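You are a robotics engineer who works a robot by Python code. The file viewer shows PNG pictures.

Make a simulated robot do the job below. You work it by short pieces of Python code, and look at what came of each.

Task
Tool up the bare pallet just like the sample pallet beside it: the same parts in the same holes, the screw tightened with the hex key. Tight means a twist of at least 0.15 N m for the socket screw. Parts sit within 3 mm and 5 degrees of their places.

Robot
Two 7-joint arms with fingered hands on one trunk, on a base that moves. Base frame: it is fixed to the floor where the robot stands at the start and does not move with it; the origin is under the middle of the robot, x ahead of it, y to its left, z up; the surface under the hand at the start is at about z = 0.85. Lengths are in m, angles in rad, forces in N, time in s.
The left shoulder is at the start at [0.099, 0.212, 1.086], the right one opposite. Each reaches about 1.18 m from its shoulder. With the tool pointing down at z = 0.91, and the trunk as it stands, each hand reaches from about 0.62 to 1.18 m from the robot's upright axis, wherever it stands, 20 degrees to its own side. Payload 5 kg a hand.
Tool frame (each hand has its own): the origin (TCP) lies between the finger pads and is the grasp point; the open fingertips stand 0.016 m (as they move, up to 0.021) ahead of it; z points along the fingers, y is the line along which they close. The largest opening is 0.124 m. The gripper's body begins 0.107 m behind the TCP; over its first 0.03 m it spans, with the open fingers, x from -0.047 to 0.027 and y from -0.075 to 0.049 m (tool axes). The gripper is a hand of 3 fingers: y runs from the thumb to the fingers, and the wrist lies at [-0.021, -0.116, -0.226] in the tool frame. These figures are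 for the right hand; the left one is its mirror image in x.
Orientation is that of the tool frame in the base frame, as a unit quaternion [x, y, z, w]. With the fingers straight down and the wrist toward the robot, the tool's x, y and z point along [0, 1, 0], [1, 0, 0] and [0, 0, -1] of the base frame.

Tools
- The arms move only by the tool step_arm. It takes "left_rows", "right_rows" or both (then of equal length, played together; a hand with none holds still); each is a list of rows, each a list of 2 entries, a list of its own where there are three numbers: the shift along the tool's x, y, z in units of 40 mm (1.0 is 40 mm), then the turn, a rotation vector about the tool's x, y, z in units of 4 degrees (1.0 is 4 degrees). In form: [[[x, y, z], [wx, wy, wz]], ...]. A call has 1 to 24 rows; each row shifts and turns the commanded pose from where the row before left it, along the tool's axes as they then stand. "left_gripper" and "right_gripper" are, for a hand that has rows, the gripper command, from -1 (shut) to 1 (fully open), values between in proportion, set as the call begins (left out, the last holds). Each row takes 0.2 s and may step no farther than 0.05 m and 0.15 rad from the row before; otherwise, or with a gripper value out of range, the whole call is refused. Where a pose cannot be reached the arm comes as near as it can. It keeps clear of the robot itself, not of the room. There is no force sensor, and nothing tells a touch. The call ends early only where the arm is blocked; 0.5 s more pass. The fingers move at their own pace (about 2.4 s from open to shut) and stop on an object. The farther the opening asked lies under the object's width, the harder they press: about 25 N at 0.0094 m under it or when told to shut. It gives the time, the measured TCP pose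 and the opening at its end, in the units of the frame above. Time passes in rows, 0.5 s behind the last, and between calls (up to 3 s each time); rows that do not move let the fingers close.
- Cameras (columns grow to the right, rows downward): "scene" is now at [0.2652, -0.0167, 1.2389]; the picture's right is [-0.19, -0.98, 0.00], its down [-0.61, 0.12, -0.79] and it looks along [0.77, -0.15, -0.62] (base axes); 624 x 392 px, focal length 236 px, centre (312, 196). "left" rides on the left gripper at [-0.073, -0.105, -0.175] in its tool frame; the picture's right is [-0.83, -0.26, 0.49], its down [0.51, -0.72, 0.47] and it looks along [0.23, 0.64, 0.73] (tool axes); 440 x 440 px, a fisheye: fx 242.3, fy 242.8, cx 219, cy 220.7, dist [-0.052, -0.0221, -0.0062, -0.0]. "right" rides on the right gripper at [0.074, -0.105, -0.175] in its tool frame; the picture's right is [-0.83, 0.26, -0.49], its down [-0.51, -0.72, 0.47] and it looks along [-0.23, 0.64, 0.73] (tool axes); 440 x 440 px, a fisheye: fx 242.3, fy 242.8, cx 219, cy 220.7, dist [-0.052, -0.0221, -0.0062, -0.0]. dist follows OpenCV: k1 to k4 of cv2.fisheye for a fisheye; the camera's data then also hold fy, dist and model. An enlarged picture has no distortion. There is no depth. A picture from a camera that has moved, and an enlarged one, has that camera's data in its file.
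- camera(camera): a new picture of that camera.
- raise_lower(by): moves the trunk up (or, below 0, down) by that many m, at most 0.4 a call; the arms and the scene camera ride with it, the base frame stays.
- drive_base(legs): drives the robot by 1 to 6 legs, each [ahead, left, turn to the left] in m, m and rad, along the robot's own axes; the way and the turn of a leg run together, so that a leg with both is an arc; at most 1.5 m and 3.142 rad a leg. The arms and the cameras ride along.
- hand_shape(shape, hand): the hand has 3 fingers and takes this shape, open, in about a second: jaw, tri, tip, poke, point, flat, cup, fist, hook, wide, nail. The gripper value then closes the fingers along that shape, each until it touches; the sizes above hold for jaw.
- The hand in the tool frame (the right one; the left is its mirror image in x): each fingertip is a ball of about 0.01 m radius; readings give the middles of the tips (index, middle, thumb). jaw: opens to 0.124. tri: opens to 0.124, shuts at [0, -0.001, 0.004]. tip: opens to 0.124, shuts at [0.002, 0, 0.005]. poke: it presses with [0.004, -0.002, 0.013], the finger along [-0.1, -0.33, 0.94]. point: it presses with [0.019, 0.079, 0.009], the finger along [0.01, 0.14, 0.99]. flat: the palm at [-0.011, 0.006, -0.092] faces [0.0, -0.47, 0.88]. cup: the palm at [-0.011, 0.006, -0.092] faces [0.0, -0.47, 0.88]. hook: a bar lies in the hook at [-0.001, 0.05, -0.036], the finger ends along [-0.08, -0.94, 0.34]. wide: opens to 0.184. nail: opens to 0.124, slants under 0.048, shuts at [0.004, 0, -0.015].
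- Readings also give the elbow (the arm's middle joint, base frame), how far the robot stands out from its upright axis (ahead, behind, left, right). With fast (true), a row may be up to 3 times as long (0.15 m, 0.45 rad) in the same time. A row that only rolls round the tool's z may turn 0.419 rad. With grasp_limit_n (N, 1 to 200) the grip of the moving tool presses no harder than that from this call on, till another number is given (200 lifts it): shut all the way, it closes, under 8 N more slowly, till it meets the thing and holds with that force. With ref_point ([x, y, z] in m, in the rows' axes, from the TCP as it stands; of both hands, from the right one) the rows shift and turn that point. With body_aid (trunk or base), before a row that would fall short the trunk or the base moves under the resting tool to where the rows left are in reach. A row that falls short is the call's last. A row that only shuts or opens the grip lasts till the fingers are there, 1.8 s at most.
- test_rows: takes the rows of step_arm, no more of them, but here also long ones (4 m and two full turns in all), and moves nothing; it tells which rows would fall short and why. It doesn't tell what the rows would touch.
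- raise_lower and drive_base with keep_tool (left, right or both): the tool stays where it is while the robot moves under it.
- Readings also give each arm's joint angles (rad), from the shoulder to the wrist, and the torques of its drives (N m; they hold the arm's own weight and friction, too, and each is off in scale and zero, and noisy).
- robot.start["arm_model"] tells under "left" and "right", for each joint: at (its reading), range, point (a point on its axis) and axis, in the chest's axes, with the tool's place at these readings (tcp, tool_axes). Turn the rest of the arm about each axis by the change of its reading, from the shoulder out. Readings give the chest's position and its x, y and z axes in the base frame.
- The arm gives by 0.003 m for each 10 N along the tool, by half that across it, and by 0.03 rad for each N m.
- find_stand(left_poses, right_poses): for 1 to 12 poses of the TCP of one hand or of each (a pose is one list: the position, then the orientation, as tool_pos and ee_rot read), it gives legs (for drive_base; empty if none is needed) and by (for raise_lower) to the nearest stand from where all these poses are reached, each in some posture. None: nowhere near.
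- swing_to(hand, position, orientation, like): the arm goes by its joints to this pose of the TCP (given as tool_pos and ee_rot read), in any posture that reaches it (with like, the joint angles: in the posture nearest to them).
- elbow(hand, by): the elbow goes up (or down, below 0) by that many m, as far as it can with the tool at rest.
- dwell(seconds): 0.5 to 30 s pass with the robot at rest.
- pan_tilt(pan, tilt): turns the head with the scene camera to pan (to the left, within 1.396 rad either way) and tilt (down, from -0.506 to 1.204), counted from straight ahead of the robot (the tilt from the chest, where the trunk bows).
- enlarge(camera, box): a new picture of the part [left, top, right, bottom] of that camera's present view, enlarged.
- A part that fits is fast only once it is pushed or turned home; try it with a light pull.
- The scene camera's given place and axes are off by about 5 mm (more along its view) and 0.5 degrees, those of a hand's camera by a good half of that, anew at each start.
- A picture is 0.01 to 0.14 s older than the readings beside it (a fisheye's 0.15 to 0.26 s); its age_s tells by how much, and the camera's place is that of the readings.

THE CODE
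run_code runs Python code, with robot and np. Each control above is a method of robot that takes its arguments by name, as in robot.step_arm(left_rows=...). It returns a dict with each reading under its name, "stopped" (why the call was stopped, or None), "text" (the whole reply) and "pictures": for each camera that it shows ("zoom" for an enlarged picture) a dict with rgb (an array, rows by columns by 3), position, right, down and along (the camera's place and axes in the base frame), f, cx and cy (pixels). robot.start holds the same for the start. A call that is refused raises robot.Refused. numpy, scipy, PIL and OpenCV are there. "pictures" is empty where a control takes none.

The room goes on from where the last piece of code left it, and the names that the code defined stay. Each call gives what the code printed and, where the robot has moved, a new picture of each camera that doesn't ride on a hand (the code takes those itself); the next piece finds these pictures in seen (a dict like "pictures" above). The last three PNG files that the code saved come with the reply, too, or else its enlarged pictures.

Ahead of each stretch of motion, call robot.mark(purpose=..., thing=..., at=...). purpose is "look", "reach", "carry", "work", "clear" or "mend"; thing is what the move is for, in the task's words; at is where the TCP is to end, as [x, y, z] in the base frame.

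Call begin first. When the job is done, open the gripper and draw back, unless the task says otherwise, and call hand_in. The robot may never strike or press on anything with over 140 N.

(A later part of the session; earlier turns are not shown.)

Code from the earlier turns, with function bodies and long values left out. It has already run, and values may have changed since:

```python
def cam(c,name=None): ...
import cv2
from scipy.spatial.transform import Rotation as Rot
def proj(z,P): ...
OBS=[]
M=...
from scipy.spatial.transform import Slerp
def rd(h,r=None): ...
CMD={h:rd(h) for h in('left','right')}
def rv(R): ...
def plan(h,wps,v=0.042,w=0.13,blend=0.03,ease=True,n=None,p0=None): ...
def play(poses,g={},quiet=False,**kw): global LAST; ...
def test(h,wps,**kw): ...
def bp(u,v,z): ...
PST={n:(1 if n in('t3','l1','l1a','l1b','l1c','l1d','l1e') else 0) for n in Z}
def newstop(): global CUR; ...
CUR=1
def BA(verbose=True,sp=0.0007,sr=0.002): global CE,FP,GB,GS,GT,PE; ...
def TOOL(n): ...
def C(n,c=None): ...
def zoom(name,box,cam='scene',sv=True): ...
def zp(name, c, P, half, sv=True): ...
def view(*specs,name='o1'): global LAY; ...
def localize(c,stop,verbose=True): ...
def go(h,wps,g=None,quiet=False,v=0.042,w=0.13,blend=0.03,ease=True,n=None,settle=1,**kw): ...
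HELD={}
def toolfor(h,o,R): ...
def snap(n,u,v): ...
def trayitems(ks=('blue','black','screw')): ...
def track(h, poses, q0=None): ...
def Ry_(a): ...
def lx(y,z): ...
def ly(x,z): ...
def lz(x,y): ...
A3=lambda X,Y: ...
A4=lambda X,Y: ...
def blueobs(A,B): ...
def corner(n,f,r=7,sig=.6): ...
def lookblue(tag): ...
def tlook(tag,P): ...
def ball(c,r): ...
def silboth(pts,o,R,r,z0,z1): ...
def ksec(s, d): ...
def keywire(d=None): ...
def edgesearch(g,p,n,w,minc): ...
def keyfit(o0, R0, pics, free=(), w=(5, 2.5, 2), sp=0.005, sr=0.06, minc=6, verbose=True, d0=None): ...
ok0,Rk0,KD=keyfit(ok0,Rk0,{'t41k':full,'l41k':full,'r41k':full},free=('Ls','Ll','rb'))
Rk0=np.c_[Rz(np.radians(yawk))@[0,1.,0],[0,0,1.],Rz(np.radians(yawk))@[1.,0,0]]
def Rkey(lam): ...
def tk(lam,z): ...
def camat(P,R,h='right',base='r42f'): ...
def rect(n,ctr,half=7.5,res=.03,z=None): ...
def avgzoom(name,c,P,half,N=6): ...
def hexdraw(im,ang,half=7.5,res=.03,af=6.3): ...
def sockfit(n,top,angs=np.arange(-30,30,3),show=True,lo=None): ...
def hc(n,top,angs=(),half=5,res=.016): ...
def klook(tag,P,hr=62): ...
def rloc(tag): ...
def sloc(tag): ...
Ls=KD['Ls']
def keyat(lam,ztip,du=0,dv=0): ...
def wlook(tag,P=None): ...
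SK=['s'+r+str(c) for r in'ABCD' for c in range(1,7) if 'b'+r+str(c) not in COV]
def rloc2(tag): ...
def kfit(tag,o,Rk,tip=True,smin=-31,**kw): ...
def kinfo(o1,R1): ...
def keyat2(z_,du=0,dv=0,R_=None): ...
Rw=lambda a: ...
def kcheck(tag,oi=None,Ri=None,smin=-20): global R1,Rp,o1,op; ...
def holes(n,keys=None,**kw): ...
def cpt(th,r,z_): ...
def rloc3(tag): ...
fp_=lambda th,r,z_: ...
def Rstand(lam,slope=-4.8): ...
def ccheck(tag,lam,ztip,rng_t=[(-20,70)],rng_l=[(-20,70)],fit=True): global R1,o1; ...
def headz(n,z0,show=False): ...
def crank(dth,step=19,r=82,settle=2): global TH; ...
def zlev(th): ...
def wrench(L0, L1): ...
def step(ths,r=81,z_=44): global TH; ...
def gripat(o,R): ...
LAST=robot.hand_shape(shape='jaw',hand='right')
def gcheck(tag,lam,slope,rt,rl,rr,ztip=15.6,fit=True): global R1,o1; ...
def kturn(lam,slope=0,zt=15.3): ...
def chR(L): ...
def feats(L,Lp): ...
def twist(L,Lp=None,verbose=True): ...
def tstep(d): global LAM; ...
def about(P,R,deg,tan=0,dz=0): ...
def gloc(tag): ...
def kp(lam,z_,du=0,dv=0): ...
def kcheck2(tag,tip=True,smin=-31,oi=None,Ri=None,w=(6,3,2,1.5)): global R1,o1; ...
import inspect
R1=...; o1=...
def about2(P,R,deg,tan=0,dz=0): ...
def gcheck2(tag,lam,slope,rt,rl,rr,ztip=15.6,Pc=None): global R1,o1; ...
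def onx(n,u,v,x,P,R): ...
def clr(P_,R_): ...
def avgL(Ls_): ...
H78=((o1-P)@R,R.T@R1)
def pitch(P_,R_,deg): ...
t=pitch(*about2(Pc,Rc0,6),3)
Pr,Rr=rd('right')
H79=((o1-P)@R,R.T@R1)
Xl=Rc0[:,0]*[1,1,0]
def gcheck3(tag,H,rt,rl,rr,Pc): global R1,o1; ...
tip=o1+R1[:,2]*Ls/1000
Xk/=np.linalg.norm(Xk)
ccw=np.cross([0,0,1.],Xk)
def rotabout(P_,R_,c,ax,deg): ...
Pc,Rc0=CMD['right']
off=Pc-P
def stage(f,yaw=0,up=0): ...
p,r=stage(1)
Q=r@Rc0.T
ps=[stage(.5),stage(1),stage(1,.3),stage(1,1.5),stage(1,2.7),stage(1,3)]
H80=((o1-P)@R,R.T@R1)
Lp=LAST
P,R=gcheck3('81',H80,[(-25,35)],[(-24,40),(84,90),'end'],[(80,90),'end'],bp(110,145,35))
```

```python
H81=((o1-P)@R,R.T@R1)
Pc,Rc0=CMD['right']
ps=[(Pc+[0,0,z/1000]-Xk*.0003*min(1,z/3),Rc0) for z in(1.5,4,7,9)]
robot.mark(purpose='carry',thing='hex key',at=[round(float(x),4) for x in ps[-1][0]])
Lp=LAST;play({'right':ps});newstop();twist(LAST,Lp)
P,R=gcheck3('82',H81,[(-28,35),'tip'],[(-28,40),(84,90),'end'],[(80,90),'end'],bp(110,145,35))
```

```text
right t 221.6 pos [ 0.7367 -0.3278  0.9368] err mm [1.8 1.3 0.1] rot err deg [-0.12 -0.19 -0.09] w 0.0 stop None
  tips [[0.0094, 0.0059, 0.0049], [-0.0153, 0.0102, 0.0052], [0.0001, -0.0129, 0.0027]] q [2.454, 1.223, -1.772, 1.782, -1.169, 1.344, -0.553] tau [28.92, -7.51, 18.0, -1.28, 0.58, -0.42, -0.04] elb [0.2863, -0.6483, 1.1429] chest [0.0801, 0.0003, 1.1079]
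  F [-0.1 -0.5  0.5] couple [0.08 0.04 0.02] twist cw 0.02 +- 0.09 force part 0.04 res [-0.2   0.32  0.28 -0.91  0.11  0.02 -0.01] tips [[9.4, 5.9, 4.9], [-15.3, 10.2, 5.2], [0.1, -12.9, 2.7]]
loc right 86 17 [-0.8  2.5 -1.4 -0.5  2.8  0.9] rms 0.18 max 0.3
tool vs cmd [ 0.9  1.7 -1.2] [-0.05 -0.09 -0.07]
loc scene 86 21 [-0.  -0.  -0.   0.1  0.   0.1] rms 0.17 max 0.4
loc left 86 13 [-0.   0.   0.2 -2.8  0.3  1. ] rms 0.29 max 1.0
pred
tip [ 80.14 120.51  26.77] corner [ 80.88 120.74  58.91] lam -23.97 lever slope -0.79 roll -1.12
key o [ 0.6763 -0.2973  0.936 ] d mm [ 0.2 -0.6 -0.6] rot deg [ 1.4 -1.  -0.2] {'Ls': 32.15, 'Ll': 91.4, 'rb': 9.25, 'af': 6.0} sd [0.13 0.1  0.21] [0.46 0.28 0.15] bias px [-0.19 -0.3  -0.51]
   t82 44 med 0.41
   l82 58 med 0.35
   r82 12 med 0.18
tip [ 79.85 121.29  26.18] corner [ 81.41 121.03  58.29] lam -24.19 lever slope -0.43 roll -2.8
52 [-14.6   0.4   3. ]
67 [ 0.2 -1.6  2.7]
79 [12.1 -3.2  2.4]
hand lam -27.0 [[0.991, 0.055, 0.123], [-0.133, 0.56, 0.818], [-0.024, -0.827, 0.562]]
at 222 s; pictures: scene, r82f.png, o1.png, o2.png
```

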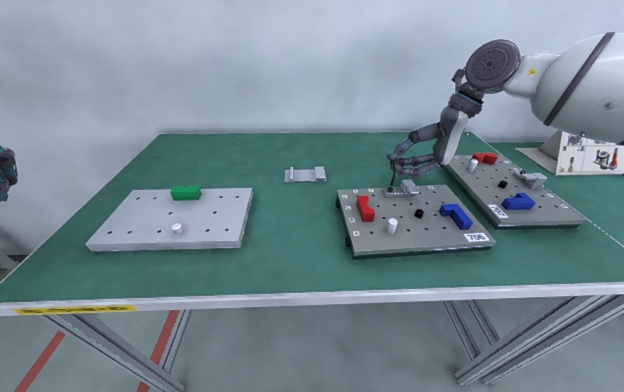

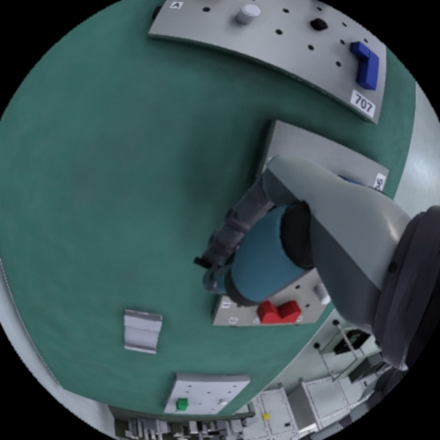

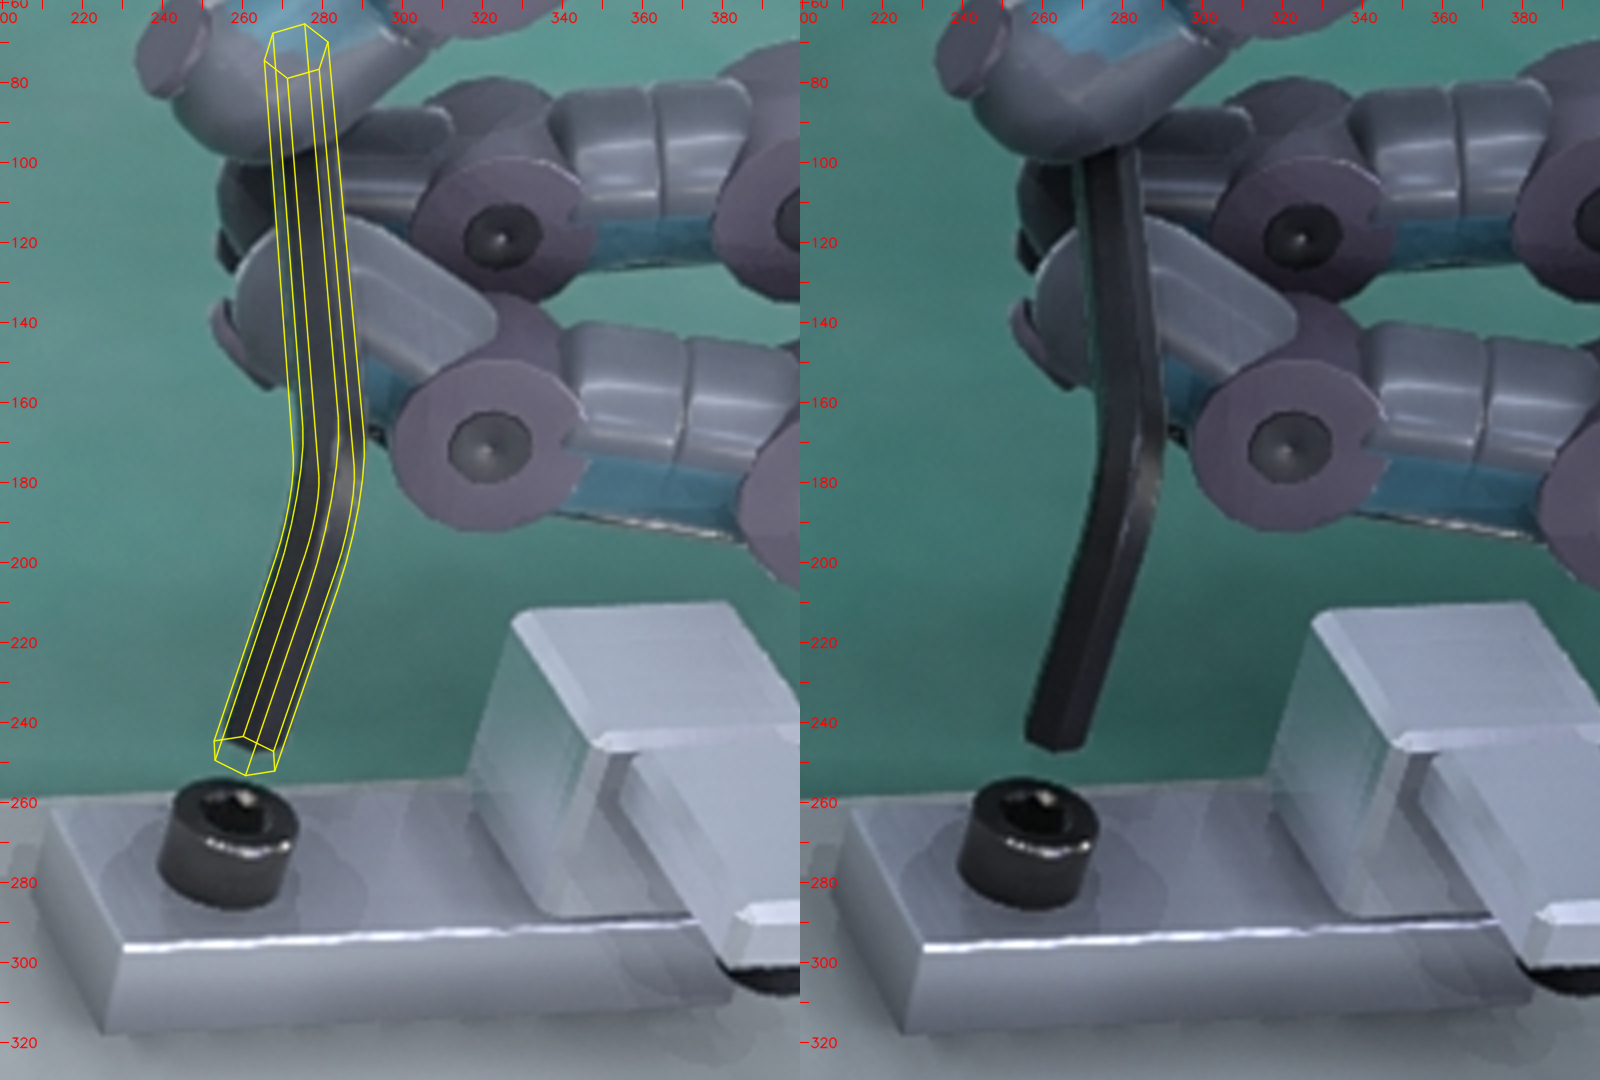

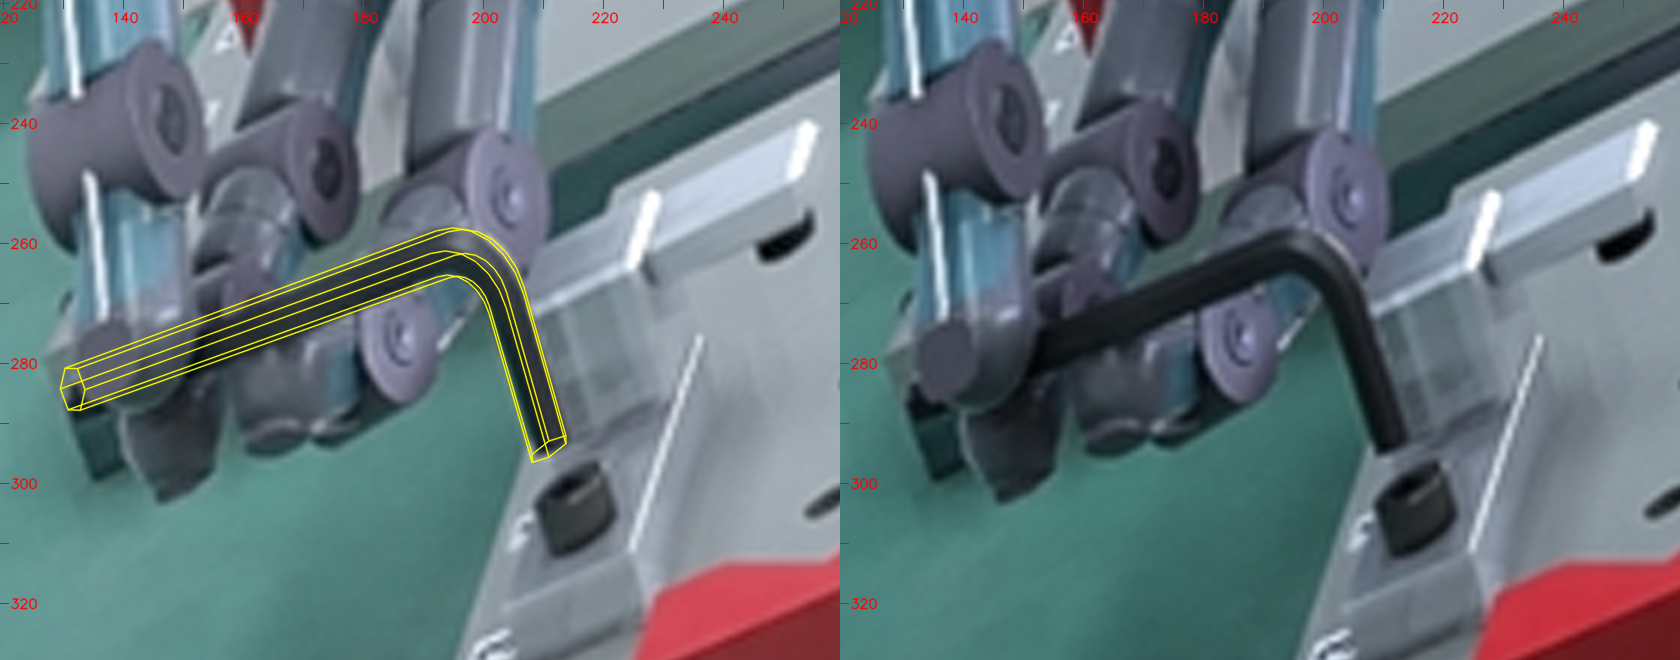

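```python
newstop()
P,R=gcheck3('83',(H81[0]+R.T@[0,0,.0015],H81[1]),[(-27,35),'tip'],[(-27,40),(84,90),'end'],[(80,90),'end'],bp(110,145,35))
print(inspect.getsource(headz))
zp('t83h','scene',bp(80,120,18),15,False);view(('t83h',(212,116,412,276),6,[(M['screw'],bp(80,120,11.95),np.eye(3))],(255,255,0),1),name='o3')
```

```text
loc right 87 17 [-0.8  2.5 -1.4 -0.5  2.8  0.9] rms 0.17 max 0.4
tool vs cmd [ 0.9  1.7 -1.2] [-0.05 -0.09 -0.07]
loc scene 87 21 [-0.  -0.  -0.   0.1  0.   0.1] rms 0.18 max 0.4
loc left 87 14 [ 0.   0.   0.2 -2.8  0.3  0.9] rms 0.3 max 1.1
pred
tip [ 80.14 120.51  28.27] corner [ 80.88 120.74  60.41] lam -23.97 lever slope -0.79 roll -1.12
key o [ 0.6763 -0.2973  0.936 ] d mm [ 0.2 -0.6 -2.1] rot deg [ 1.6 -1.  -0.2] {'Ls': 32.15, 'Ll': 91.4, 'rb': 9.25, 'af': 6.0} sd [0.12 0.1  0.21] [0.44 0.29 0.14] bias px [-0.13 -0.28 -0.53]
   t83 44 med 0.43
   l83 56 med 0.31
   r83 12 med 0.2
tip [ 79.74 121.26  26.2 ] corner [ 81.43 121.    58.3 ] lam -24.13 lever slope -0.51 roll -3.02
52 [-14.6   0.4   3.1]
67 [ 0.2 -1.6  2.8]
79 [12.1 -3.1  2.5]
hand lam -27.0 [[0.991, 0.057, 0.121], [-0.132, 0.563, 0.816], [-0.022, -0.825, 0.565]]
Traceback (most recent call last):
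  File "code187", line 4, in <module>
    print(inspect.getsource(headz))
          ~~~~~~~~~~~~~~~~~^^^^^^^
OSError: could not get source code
at 222 s; pictures: r83f.png, o1.png, o2.png
```

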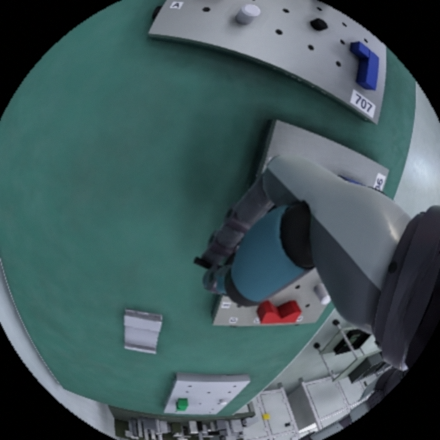

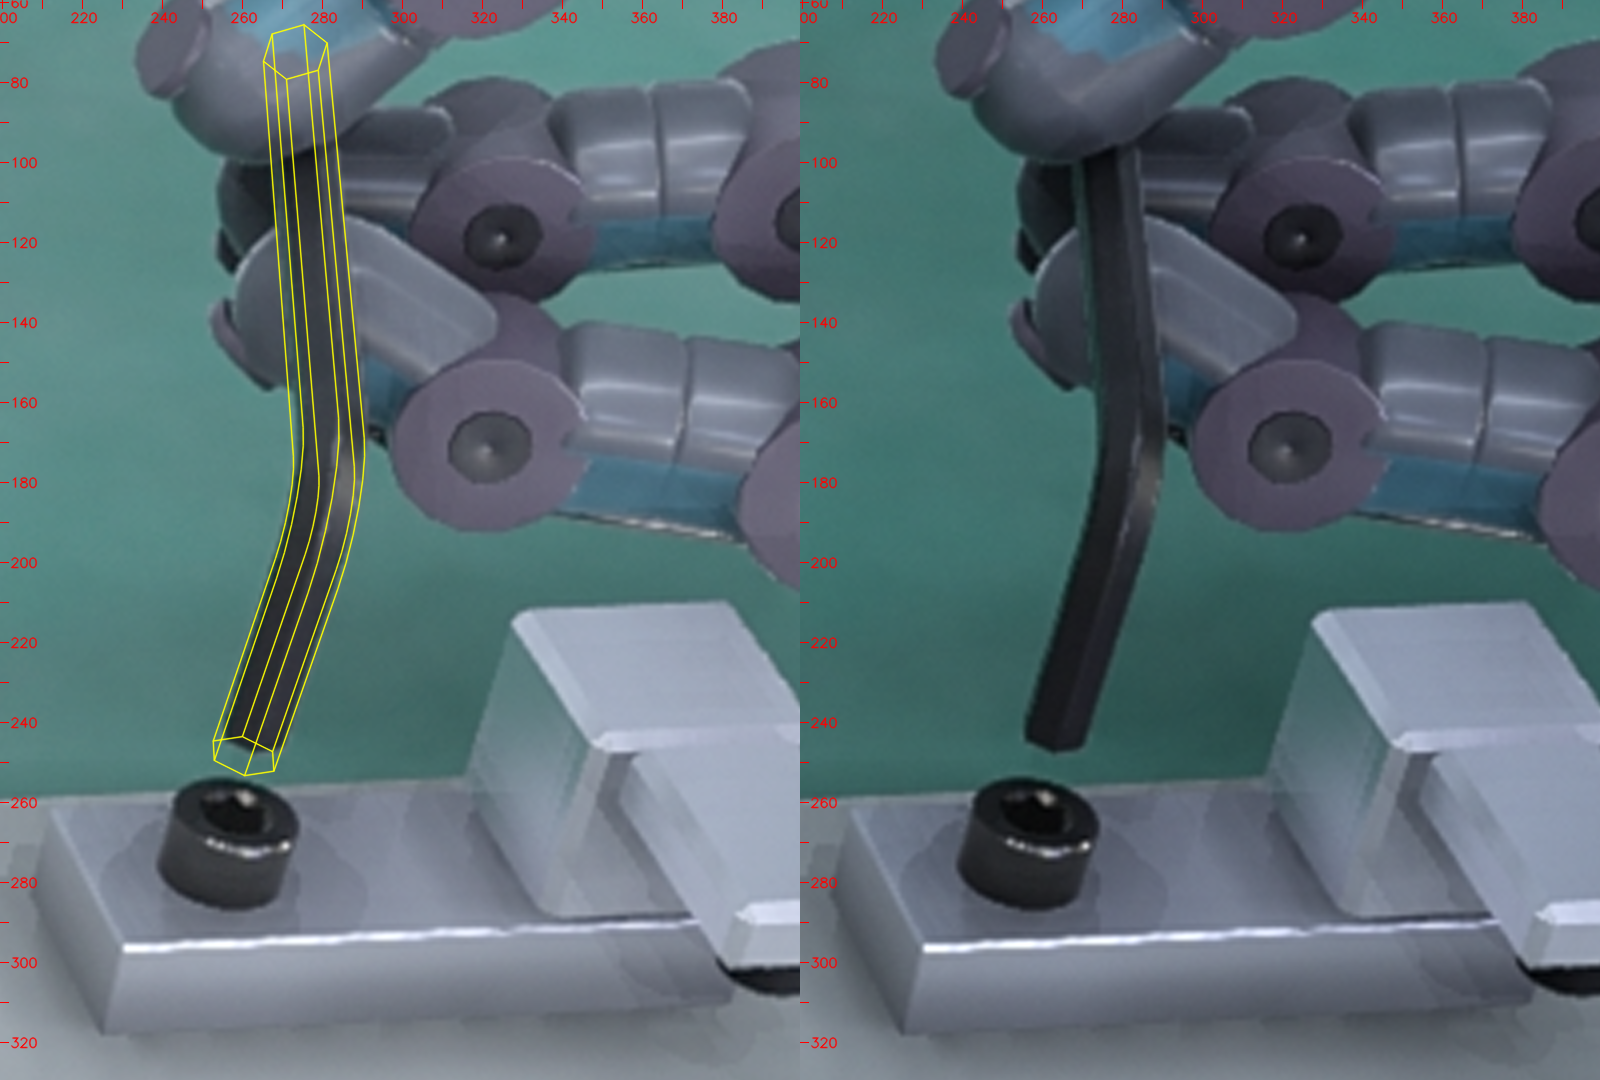

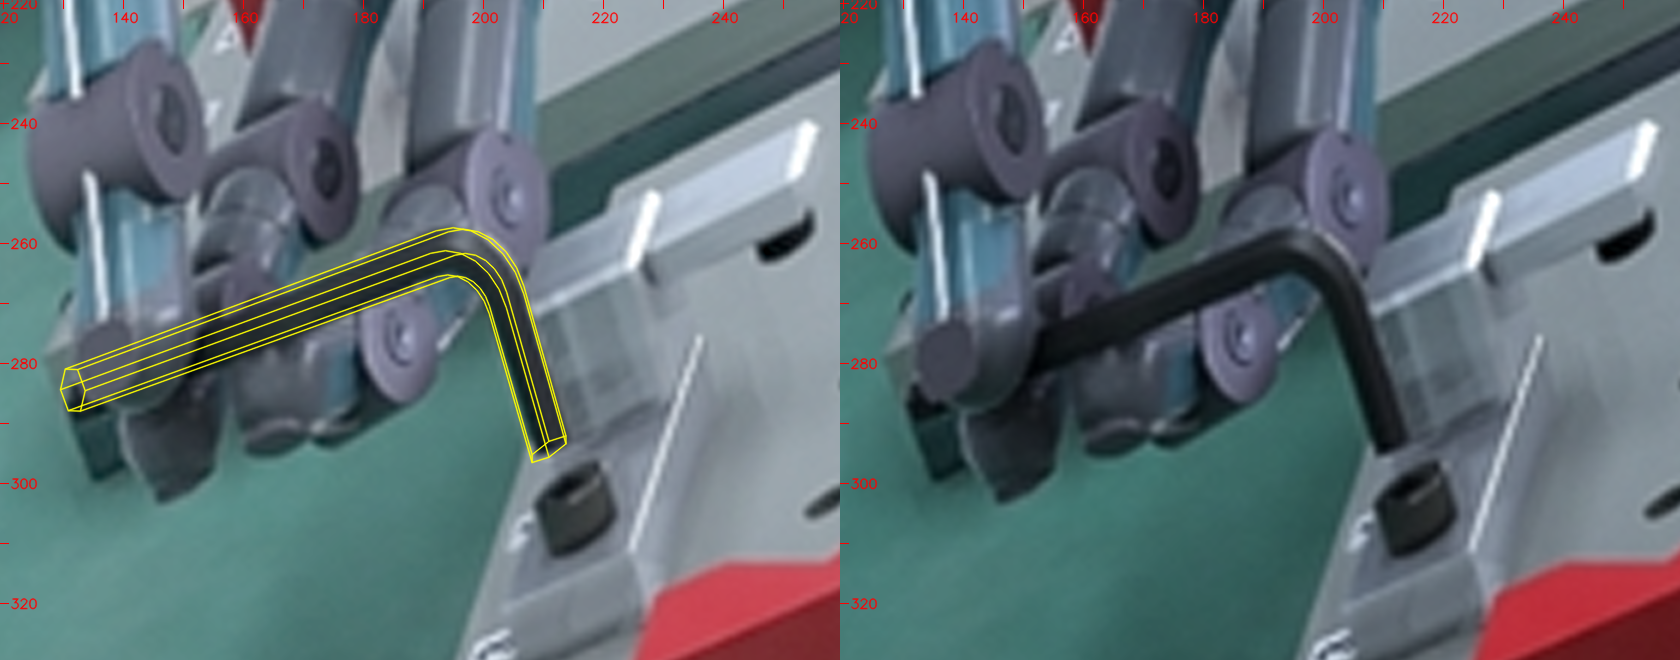

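```python
o0=P+R@H81[0]+[0.0005,-.0005,.0005];R0=R@H81[1]
o1,R1,_=keyfit(o0,R0,{'t83':[(-26,35)],'l83':[(-26,40),(84,90),'end'],'r83':[(80,90),'end']},w=(4,2,1.5),minc=3);kinfo(o1,R1)
o1,R1,_=keyfit(o1,R1,{'t83':[(-26,35),'tip'],'l83':[(-26,40),(84,90),'end','tip'],'r83':[(80,90),'end']},w=(3,2,1.5),minc=3,free=('Ls',));kinfo(o1,R1)
it=[(M['key'],o1,R1)]
zp('t83h','scene',bp(80,120,18),20,False)
a=np.radians(-26+np.arange(7)*60);hx=[[np.array([np.cos(a[i]),np.sin(a[i]),0])*3.62,np.array([np.cos(a[i+1]),np.sin(a[i+1]),0])*3.62] for i in range(6)]
view(('t83',(220,120,320,300),6,it,(255,255,0),1),('t83h',(272,160,352,240),8,[(M['screw'],bp(80,120,11.95),np.eye(3)),(hx,bp(80,120,19.9),np.eye(3))],(255,255,0),1),('t83h',(272,160,352,240),8),name='o1')
print(((o1-P)@R*1000).round(1),(R.T@R1).round(3))
```

```text
key o [ 0.6764 -0.2974  0.9361] d mm [-0.2 -0.1 -1. ] rot deg [ 1.4 -1.1 -0.3] {'Ls': 32.15, 'Ll': 91.4, 'rb': 9.25, 'af': 6.0} sd [0.14 0.1  0.21] [0.46 0.29 0.16] bias px [-0.29 -0.3  -0.63]
   t83 45 med 0.4
   l83 56 med 0.38
   r83 13 med 0.25
tip [ 79.93 121.45  26.25] corner [ 81.48 121.15  58.36] lam -24.24 lever slope -0.35 roll -2.8
key o [ 0.6764 -0.2973  0.9361] d mm [-0.  0.  0.] rot deg [0.  0.1 0. ] {'Ls': 32.49, 'Ll': 91.4, 'rb': 9.25, 'af': 6.0} sd [0.13 0.1  0.21] [0.45 0.29 0.15] bias px [-0.22 -0.33 -0.65]
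   t83 45 med 0.41
   l83 58 med 0.36
   r83 13 med 0.24
tip [ 79.89 121.35  26.29] corner [ 81.45 121.11  58.39] lam -24.2 lever slope -0.46 roll -2.77
[-66.1   7.2   4.2] [[ 0.991  0.055  0.123]
 [-0.132  0.559  0.818]
 [-0.024 -0.827  0.562]]
at 222 s; pictures: o1.png
```

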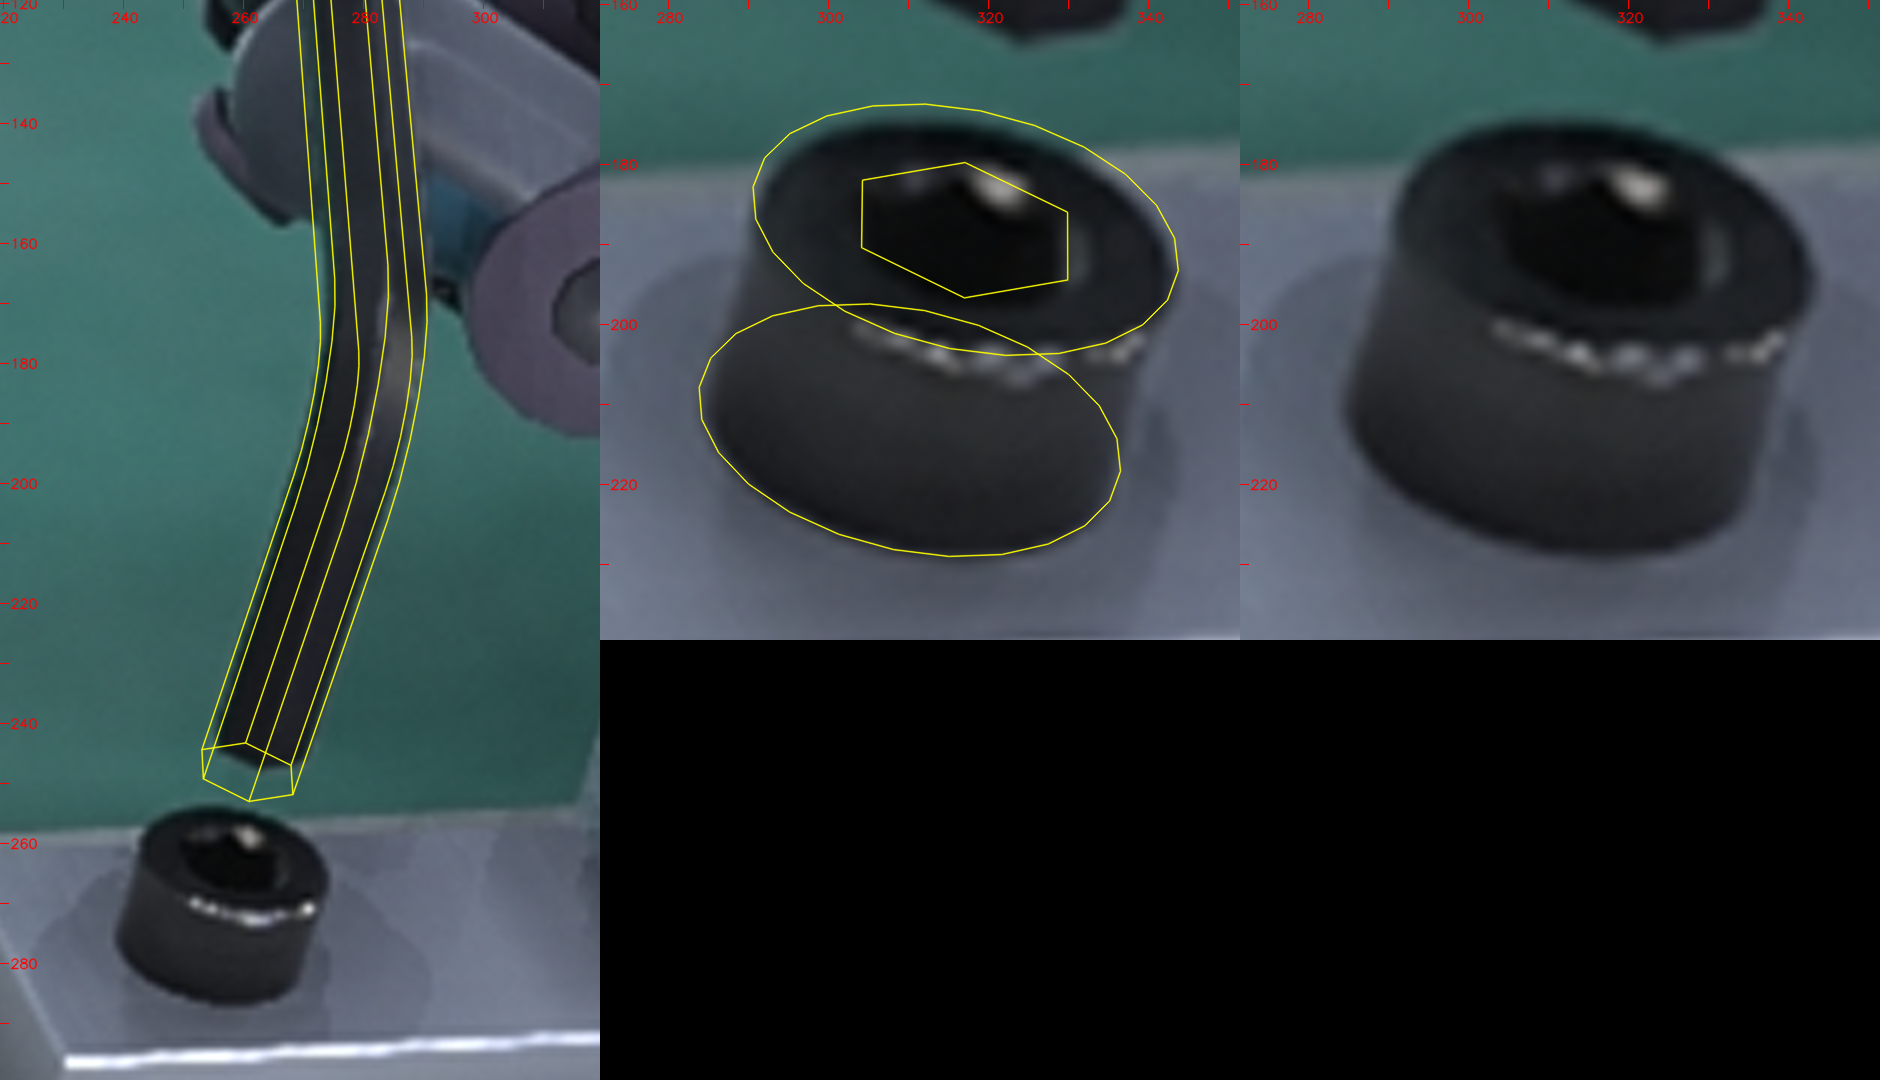

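```python
HELD['right']=((o1+[0,0,.0008]-P)@R,R.T@R1)
Rkt=Rk0@cv2.Rodrigues(np.array([np.radians(4),0,0]))[0];print('short leg dir',Rkt[:,2])
def restpose(h,ds=-11,dz=3): return toolfor('right',ok0+Rk0@np.array([ds,0,dz])/1000+[0,0,h/1000],Rkt)
Pc,Rc0=CMD['right'];Pe,Re=restpose(14);print(Pe,Re,np.degrees(np.arccos(-Re[2,2])),np.degrees(np.linalg.norm(rv(Re@Rc0.T))))
sl=Slerp([0,1],Rot.from_matrix([Rc0,Re]))
wps=[(Pc+[.005,.006,.022],sl(.04).as_matrix()),(np.array([.775,-.24,.972]),sl(.5).as_matrix()),(Pe+[-.003,-.012,.04],sl(.92).as_matrix()),(Pe,Re)]
ps=plan('right',wps,blend=.03);print(len(ps))
for (p,r),x in zip(ps,track('right',ps)):
    o_=p+r@HELD['right'][0];Rr=r@HELD['right'][1];kpts=[o_,o_+Rr[:,2]*.032,o_+Rr[:,0]*.091]
    print(p.round(3),x[0] if x else None,x[1] if x else None,x[2] if x else None,clr(p,r)[0],'key zmin',round(min(k[2] for k in kpts),3))
test('right',wps,blend=.03);
```

```text
short leg dir [ 0.9672 -0.2444 -0.0698]
[ 0.8206 -0.0902  0.8836] [[ 0.365   0.7969  0.4814]
 [ 0.9298 -0.3378 -0.146 ]
 [ 0.0462  0.5009 -0.8643]] 30.200272199728936 125.62374725808122
19
[ 0.739 -0.324  0.952] [ 2.54  1.2  -1.81  1.79 -1.17  1.38 -0.56] 0.43 [ 0.3  -0.65  1.15] 17.3 key zmin 0.919
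[ 0.744 -0.312  0.959] [ 2.58  1.16 -1.83  1.8  -1.23  1.4  -0.59] 0.39 [ 0.31 -0.64  1.16] 27.0 key zmin 0.922
[ 0.748 -0.304  0.962] [ 2.6   1.13 -1.84  1.81 -1.3   1.42 -0.63] 0.37 [ 0.32 -0.63  1.17] 35.4 key zmin 0.92
[ 0.752 -0.294  0.963] [ 2.61  1.09 -1.85  1.83 -1.37  1.44 -0.66] 0.35 [ 0.33 -0.62  1.18] 44.9 key zmin 0.918
[ 0.756 -0.284  0.965] [ 2.63  1.06 -1.86  1.85 -1.45  1.45 -0.69] 0.34 [ 0.35 -0.61  1.19] 54.7 key zmin 0.918
[ 0.761 -0.274  0.967] [ 2.64  1.02 -1.87  1.87 -1.52  1.46 -0.73] 0.33 [ 0.36 -0.6   1.19] 64.6 key zmin 0.918
[ 0.765 -0.263  0.968] [ 2.64  0.99 -1.87  1.89 -1.6   1.48 -0.76] 0.33 [ 0.37 -0.59  1.2 ] 75.5 key zmin 0.918
[ 0.769 -0.253  0.969] [ 2.64  0.96 -1.87  1.91 -1.68  1.49 -0.79] 0.32 [ 0.38 -0.58  1.21] 86.6 key zmin 0.919
[ 0.773 -0.243  0.969] [ 2.64  0.93 -1.88  1.94 -1.76  1.51 -0.82] 0.33 [ 0.39 -0.58  1.21] 97.6 key zmin 0.92
[ 0.779 -0.226  0.966] [ 2.63  0.89 -1.87  1.96 -1.84  1.52 -0.85] 0.34 [ 0.4  -0.56  1.21] 112.5 key zmin 0.92
[ 0.785 -0.207  0.961] [ 2.6   0.85 -1.87  1.98 -1.94  1.54 -0.87] 0.36 [ 0.42 -0.55  1.21] 128.6 key zmin 0.917
[ 0.791 -0.189  0.954] [ 2.58  0.8  -1.87  1.99 -2.03  1.56 -0.9 ] 0.39 [ 0.44 -0.53  1.21] 145.8 key zmin 0.914
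[ 0.797 -0.17   0.947] [ 2.55  0.76 -1.86  2.01 -2.13  1.58 -0.94] 0.42 [ 0.45 -0.52  1.2 ] 164.4 key zmin 0.912
[ 0.803 -0.151  0.941] [ 2.52  0.72 -1.86  2.02 -2.23  1.6  -0.98] 0.4 [ 0.47 -0.5   1.2 ] 183.8 key zmin 0.91
[ 0.808 -0.132  0.934] [ 2.49  0.68 -1.86  2.02 -2.33  1.62 -1.03] 0.38 [ 0.48 -0.49  1.19] 203.4 key zmin 0.909
[ 0.814 -0.115  0.927] [ 2.52  0.63 -1.94  2.03 -2.4   1.6  -1.04] 0.41 [ 0.49 -0.47  1.2 ] 221.4 key zmin 0.908
[ 0.818 -0.1    0.912] [ 2.53  0.58 -2.01  2.03 -2.49  1.58 -1.05] 0.37 [ 0.5  -0.45  1.21] 237.7 key zmin 0.9
[ 0.82  -0.093  0.892] [ 2.53  0.54 -2.08  2.04 -2.56  1.57 -1.04] 0.3 [ 0.51 -0.43  1.21] 245.0 key zmin 0.885
[ 0.821 -0.09   0.884] [ 2.56  0.51 -2.15  2.04 -2.58  1.54 -1.  ] 0.28 [ 0.51 -0.42  1.22] 247.4 key zmin 0.878
every row is in reach
right fingertips at the last pose, as now bent (base frame): [[0.831, -0.084, 0.882], [0.826, -0.107, 0.883], [0.812, -0.085, 0.874]]
at 222 s; pictures: scene
```

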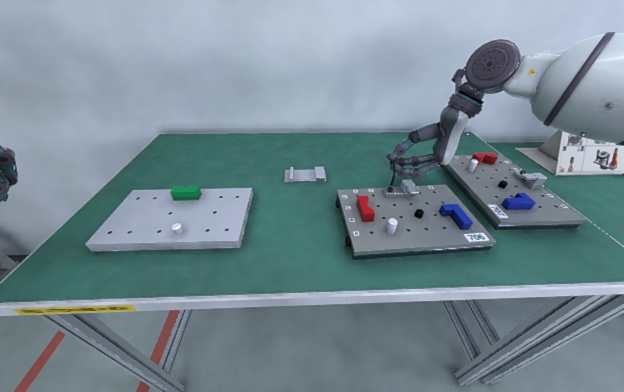

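```python
robot.mark(purpose='carry',thing='hex key',at=[round(float(x),4) for x in restpose(3)[0]])
go('right',wps,blend=.03,settle=2)
Pk=ok0+Rk0@[.04,.01,.012]
klook('84',Pk)
try: P,R=rloc('84')
except Exception as e: print('rloc',e);P,R=TOOL('r84')
o1,R1=P+R@HELD['right'][0],R@HELD['right'][1]
it=[(M['key'],o1,R1)]
view(('t84',(130,40,500,330),3,it,(255,255,0),1),('r84',(0,0,430,440),2,it,(255,255,0),1),name='o1')
view(('l84',(110,110,330,330),4,it,(255,255,0),1),('r84f',(0,0,440,440),2),name='o2')
print(((o1-ok0)@Rk0*1000).round(1),np.degrees(rv(Rk0.T@R1)).round(1))
```

```text
right t 226.0 pos [ 0.8212 -0.0893  0.8817] err mm [ 0.6  0.9 -1.9] rot err deg [ 0.24 -0.25  0.27] w 0.0 stop None
  tips [[0.0094, 0.0059, 0.0049], [-0.0145, 0.0091, 0.005], [0.0007, -0.0134, 0.0029]] q [2.566, 0.51, -2.154, 2.033, -2.583, 1.532, -1.0] tau [38.81, -0.96, 15.08, -2.21, -1.72, 0.76, 0.13] elb [0.5123, -0.4193, 1.2206] chest [0.0832, -0.0008, 1.0978]
loc right 88 7 [-2.1  0.   0.1  2.1  0.   1.9] rms 15.22 max 56.3
tool vs cmd [-0.5  2.6  0.4] [ 0.27 -0.33  0.44]
[-8.6 14.   2.4] [3.7 0.5 0.3]
at 226 s; pictures: scene, r84f.png, o1.png, o2.png
```

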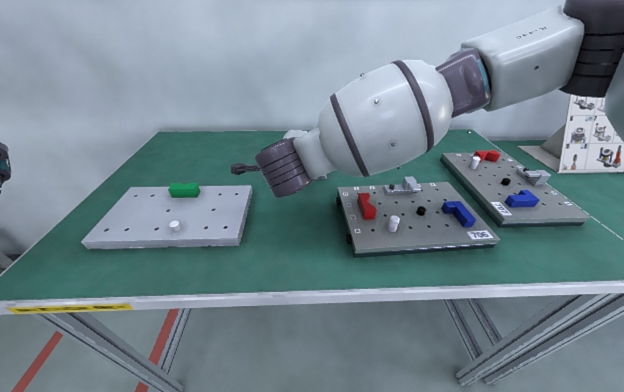

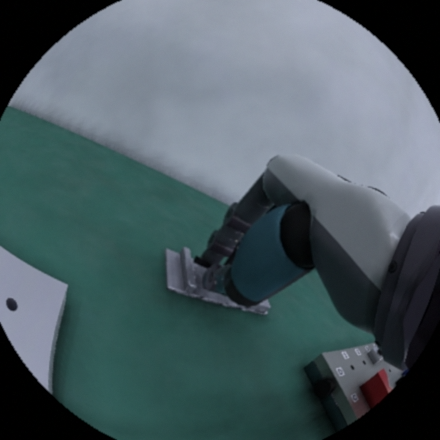

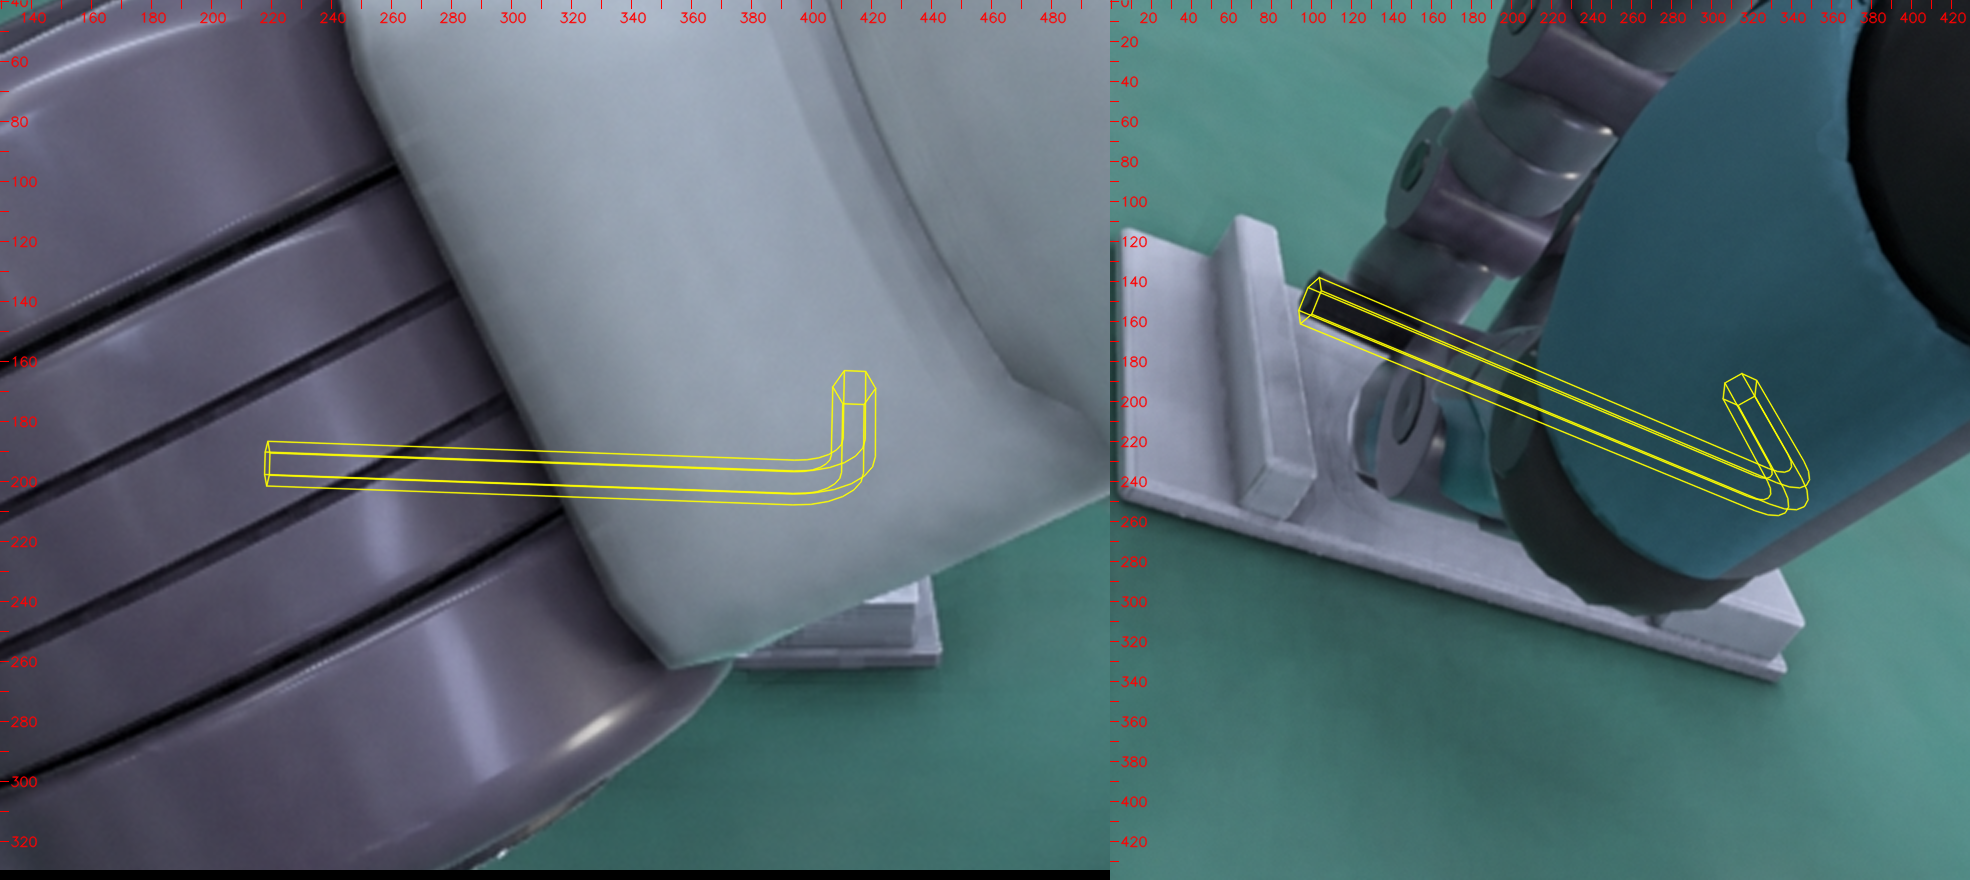

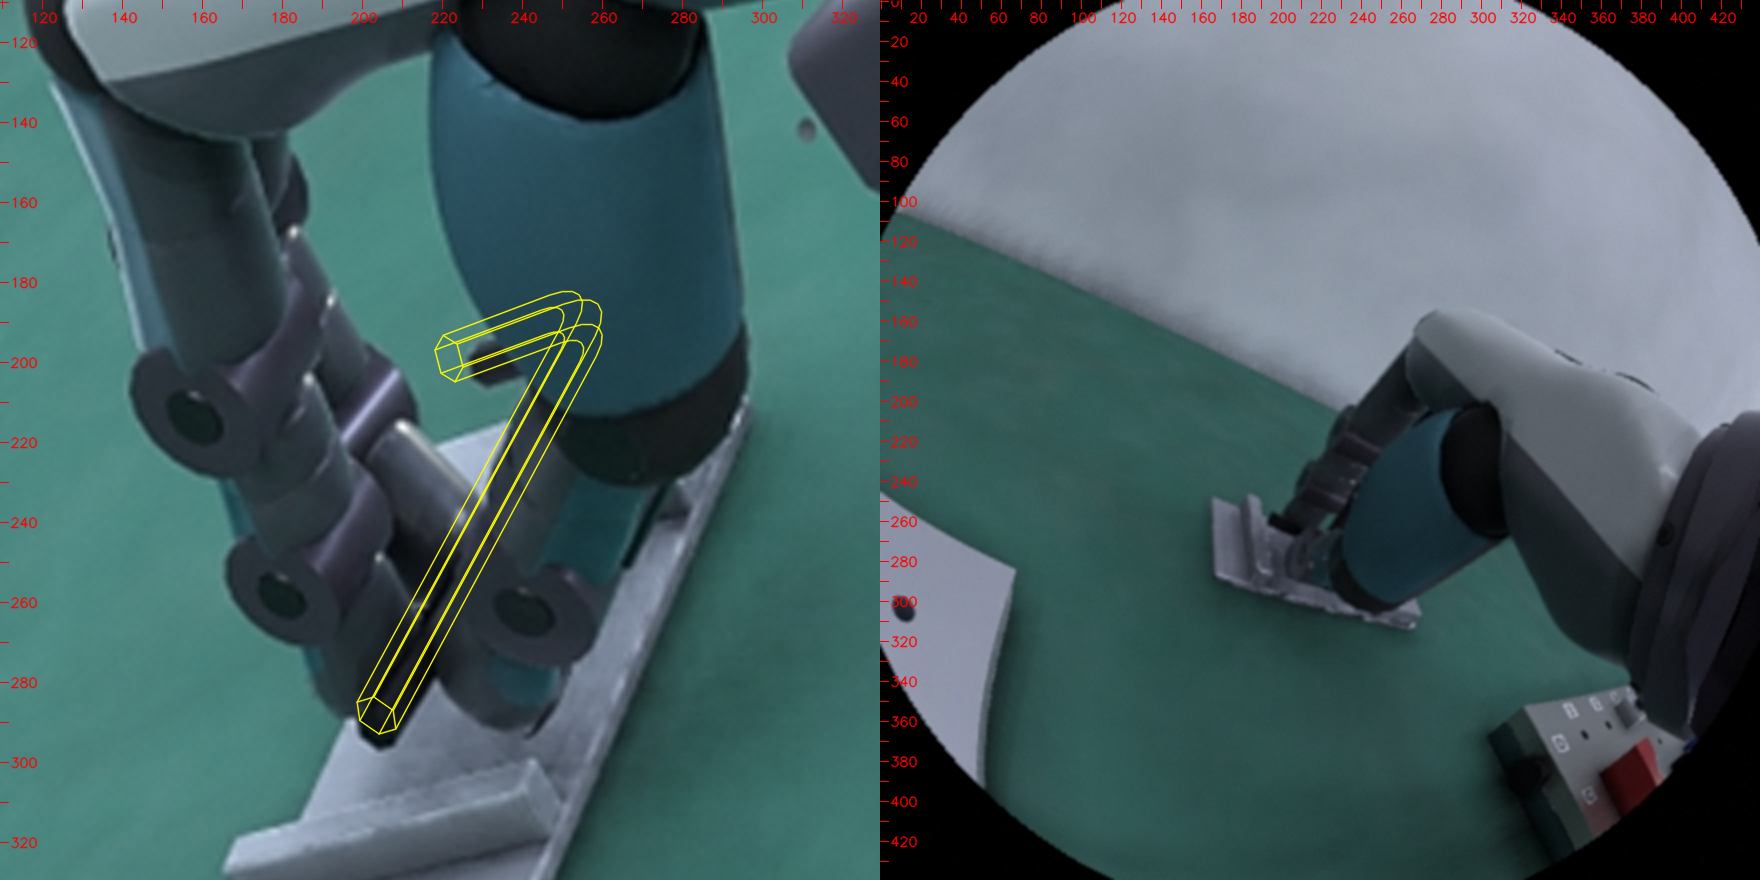

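```python
print([o for o in OBS if PST[o[1]]==CUR])
for k in ('q1','q2','q3','q4','q5','q6'): print(k,proj(C('r84'),FP[k]).round(1),proj(C('l84'),FP[k]).round(1))
zp('l84b','left',ok0+Rk0@[.06,-.003,.012],22,False)
zp('r84b','right',ok0+Rk0@[.078,-.003,.012],30,False)
for k in ('q1','q2','q3','q4','q5','q6'): print(k,proj(C('r84b'),FP[k]).round(1),proj(C('l84b'),FP[k]).round(1))
view(('r84b',(0,0,440,440),2),('l84b',(0,0,440,440),2),name='o1')
```

```text
[('right', 'r84', 'q1', np.float64(65.93020479423284), np.float64(106.74223256938177), 1.2), ('right', 'r84', 'q2', np.float64(84.1043087220631), np.float64(115.06619902310536), 1.2), ('right', 'r84', 'q3', np.float64(8.85908097596186), np.float64(112.87483858518073), 1.2), ('right', 'r84', 'q4', np.float64(2.7329419593426394), np.float64(242.57324275720026), 1.2), ('right', 'r84a', 'bA4', np.float64(399.96745903065346), np.float64(380.6676980796046), 0.5), ('right', 'r84a', 'bA5', np.float64(399.7460113569923), np.float64(380.58799568463775), 0.5), ('right', 'r84a', 'bD1', np.float64(126.61437807893697), np.float64(144.25971324782793), 0.5)]
q1 [ 64.8 107.1] [162.4 323.9]
q2 [ 83.9 114.1] [166. 316.]
q3 [  8.6 113.6] [162.4 354. ]
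q4 [  9.9 242. ] [237.6 336.5]
q5 [346.5 310. ] [283.7 195.7]
q6 [338.5 336.1] [294. 205.]
q1 [183.2  41.7] [128.8 292.9]
q2 [224.6  57. ] [134.4 280.4]
q3 [61.6 55.9] [128.8 340.1]
q4 [ 64.3 333.9] [246.7 312.6]
q5 [793.5 481.3] [319.1  91.6]
q6 [776.  537.7] [335.3 106.2]
at 226 s; pictures: o1.png
```

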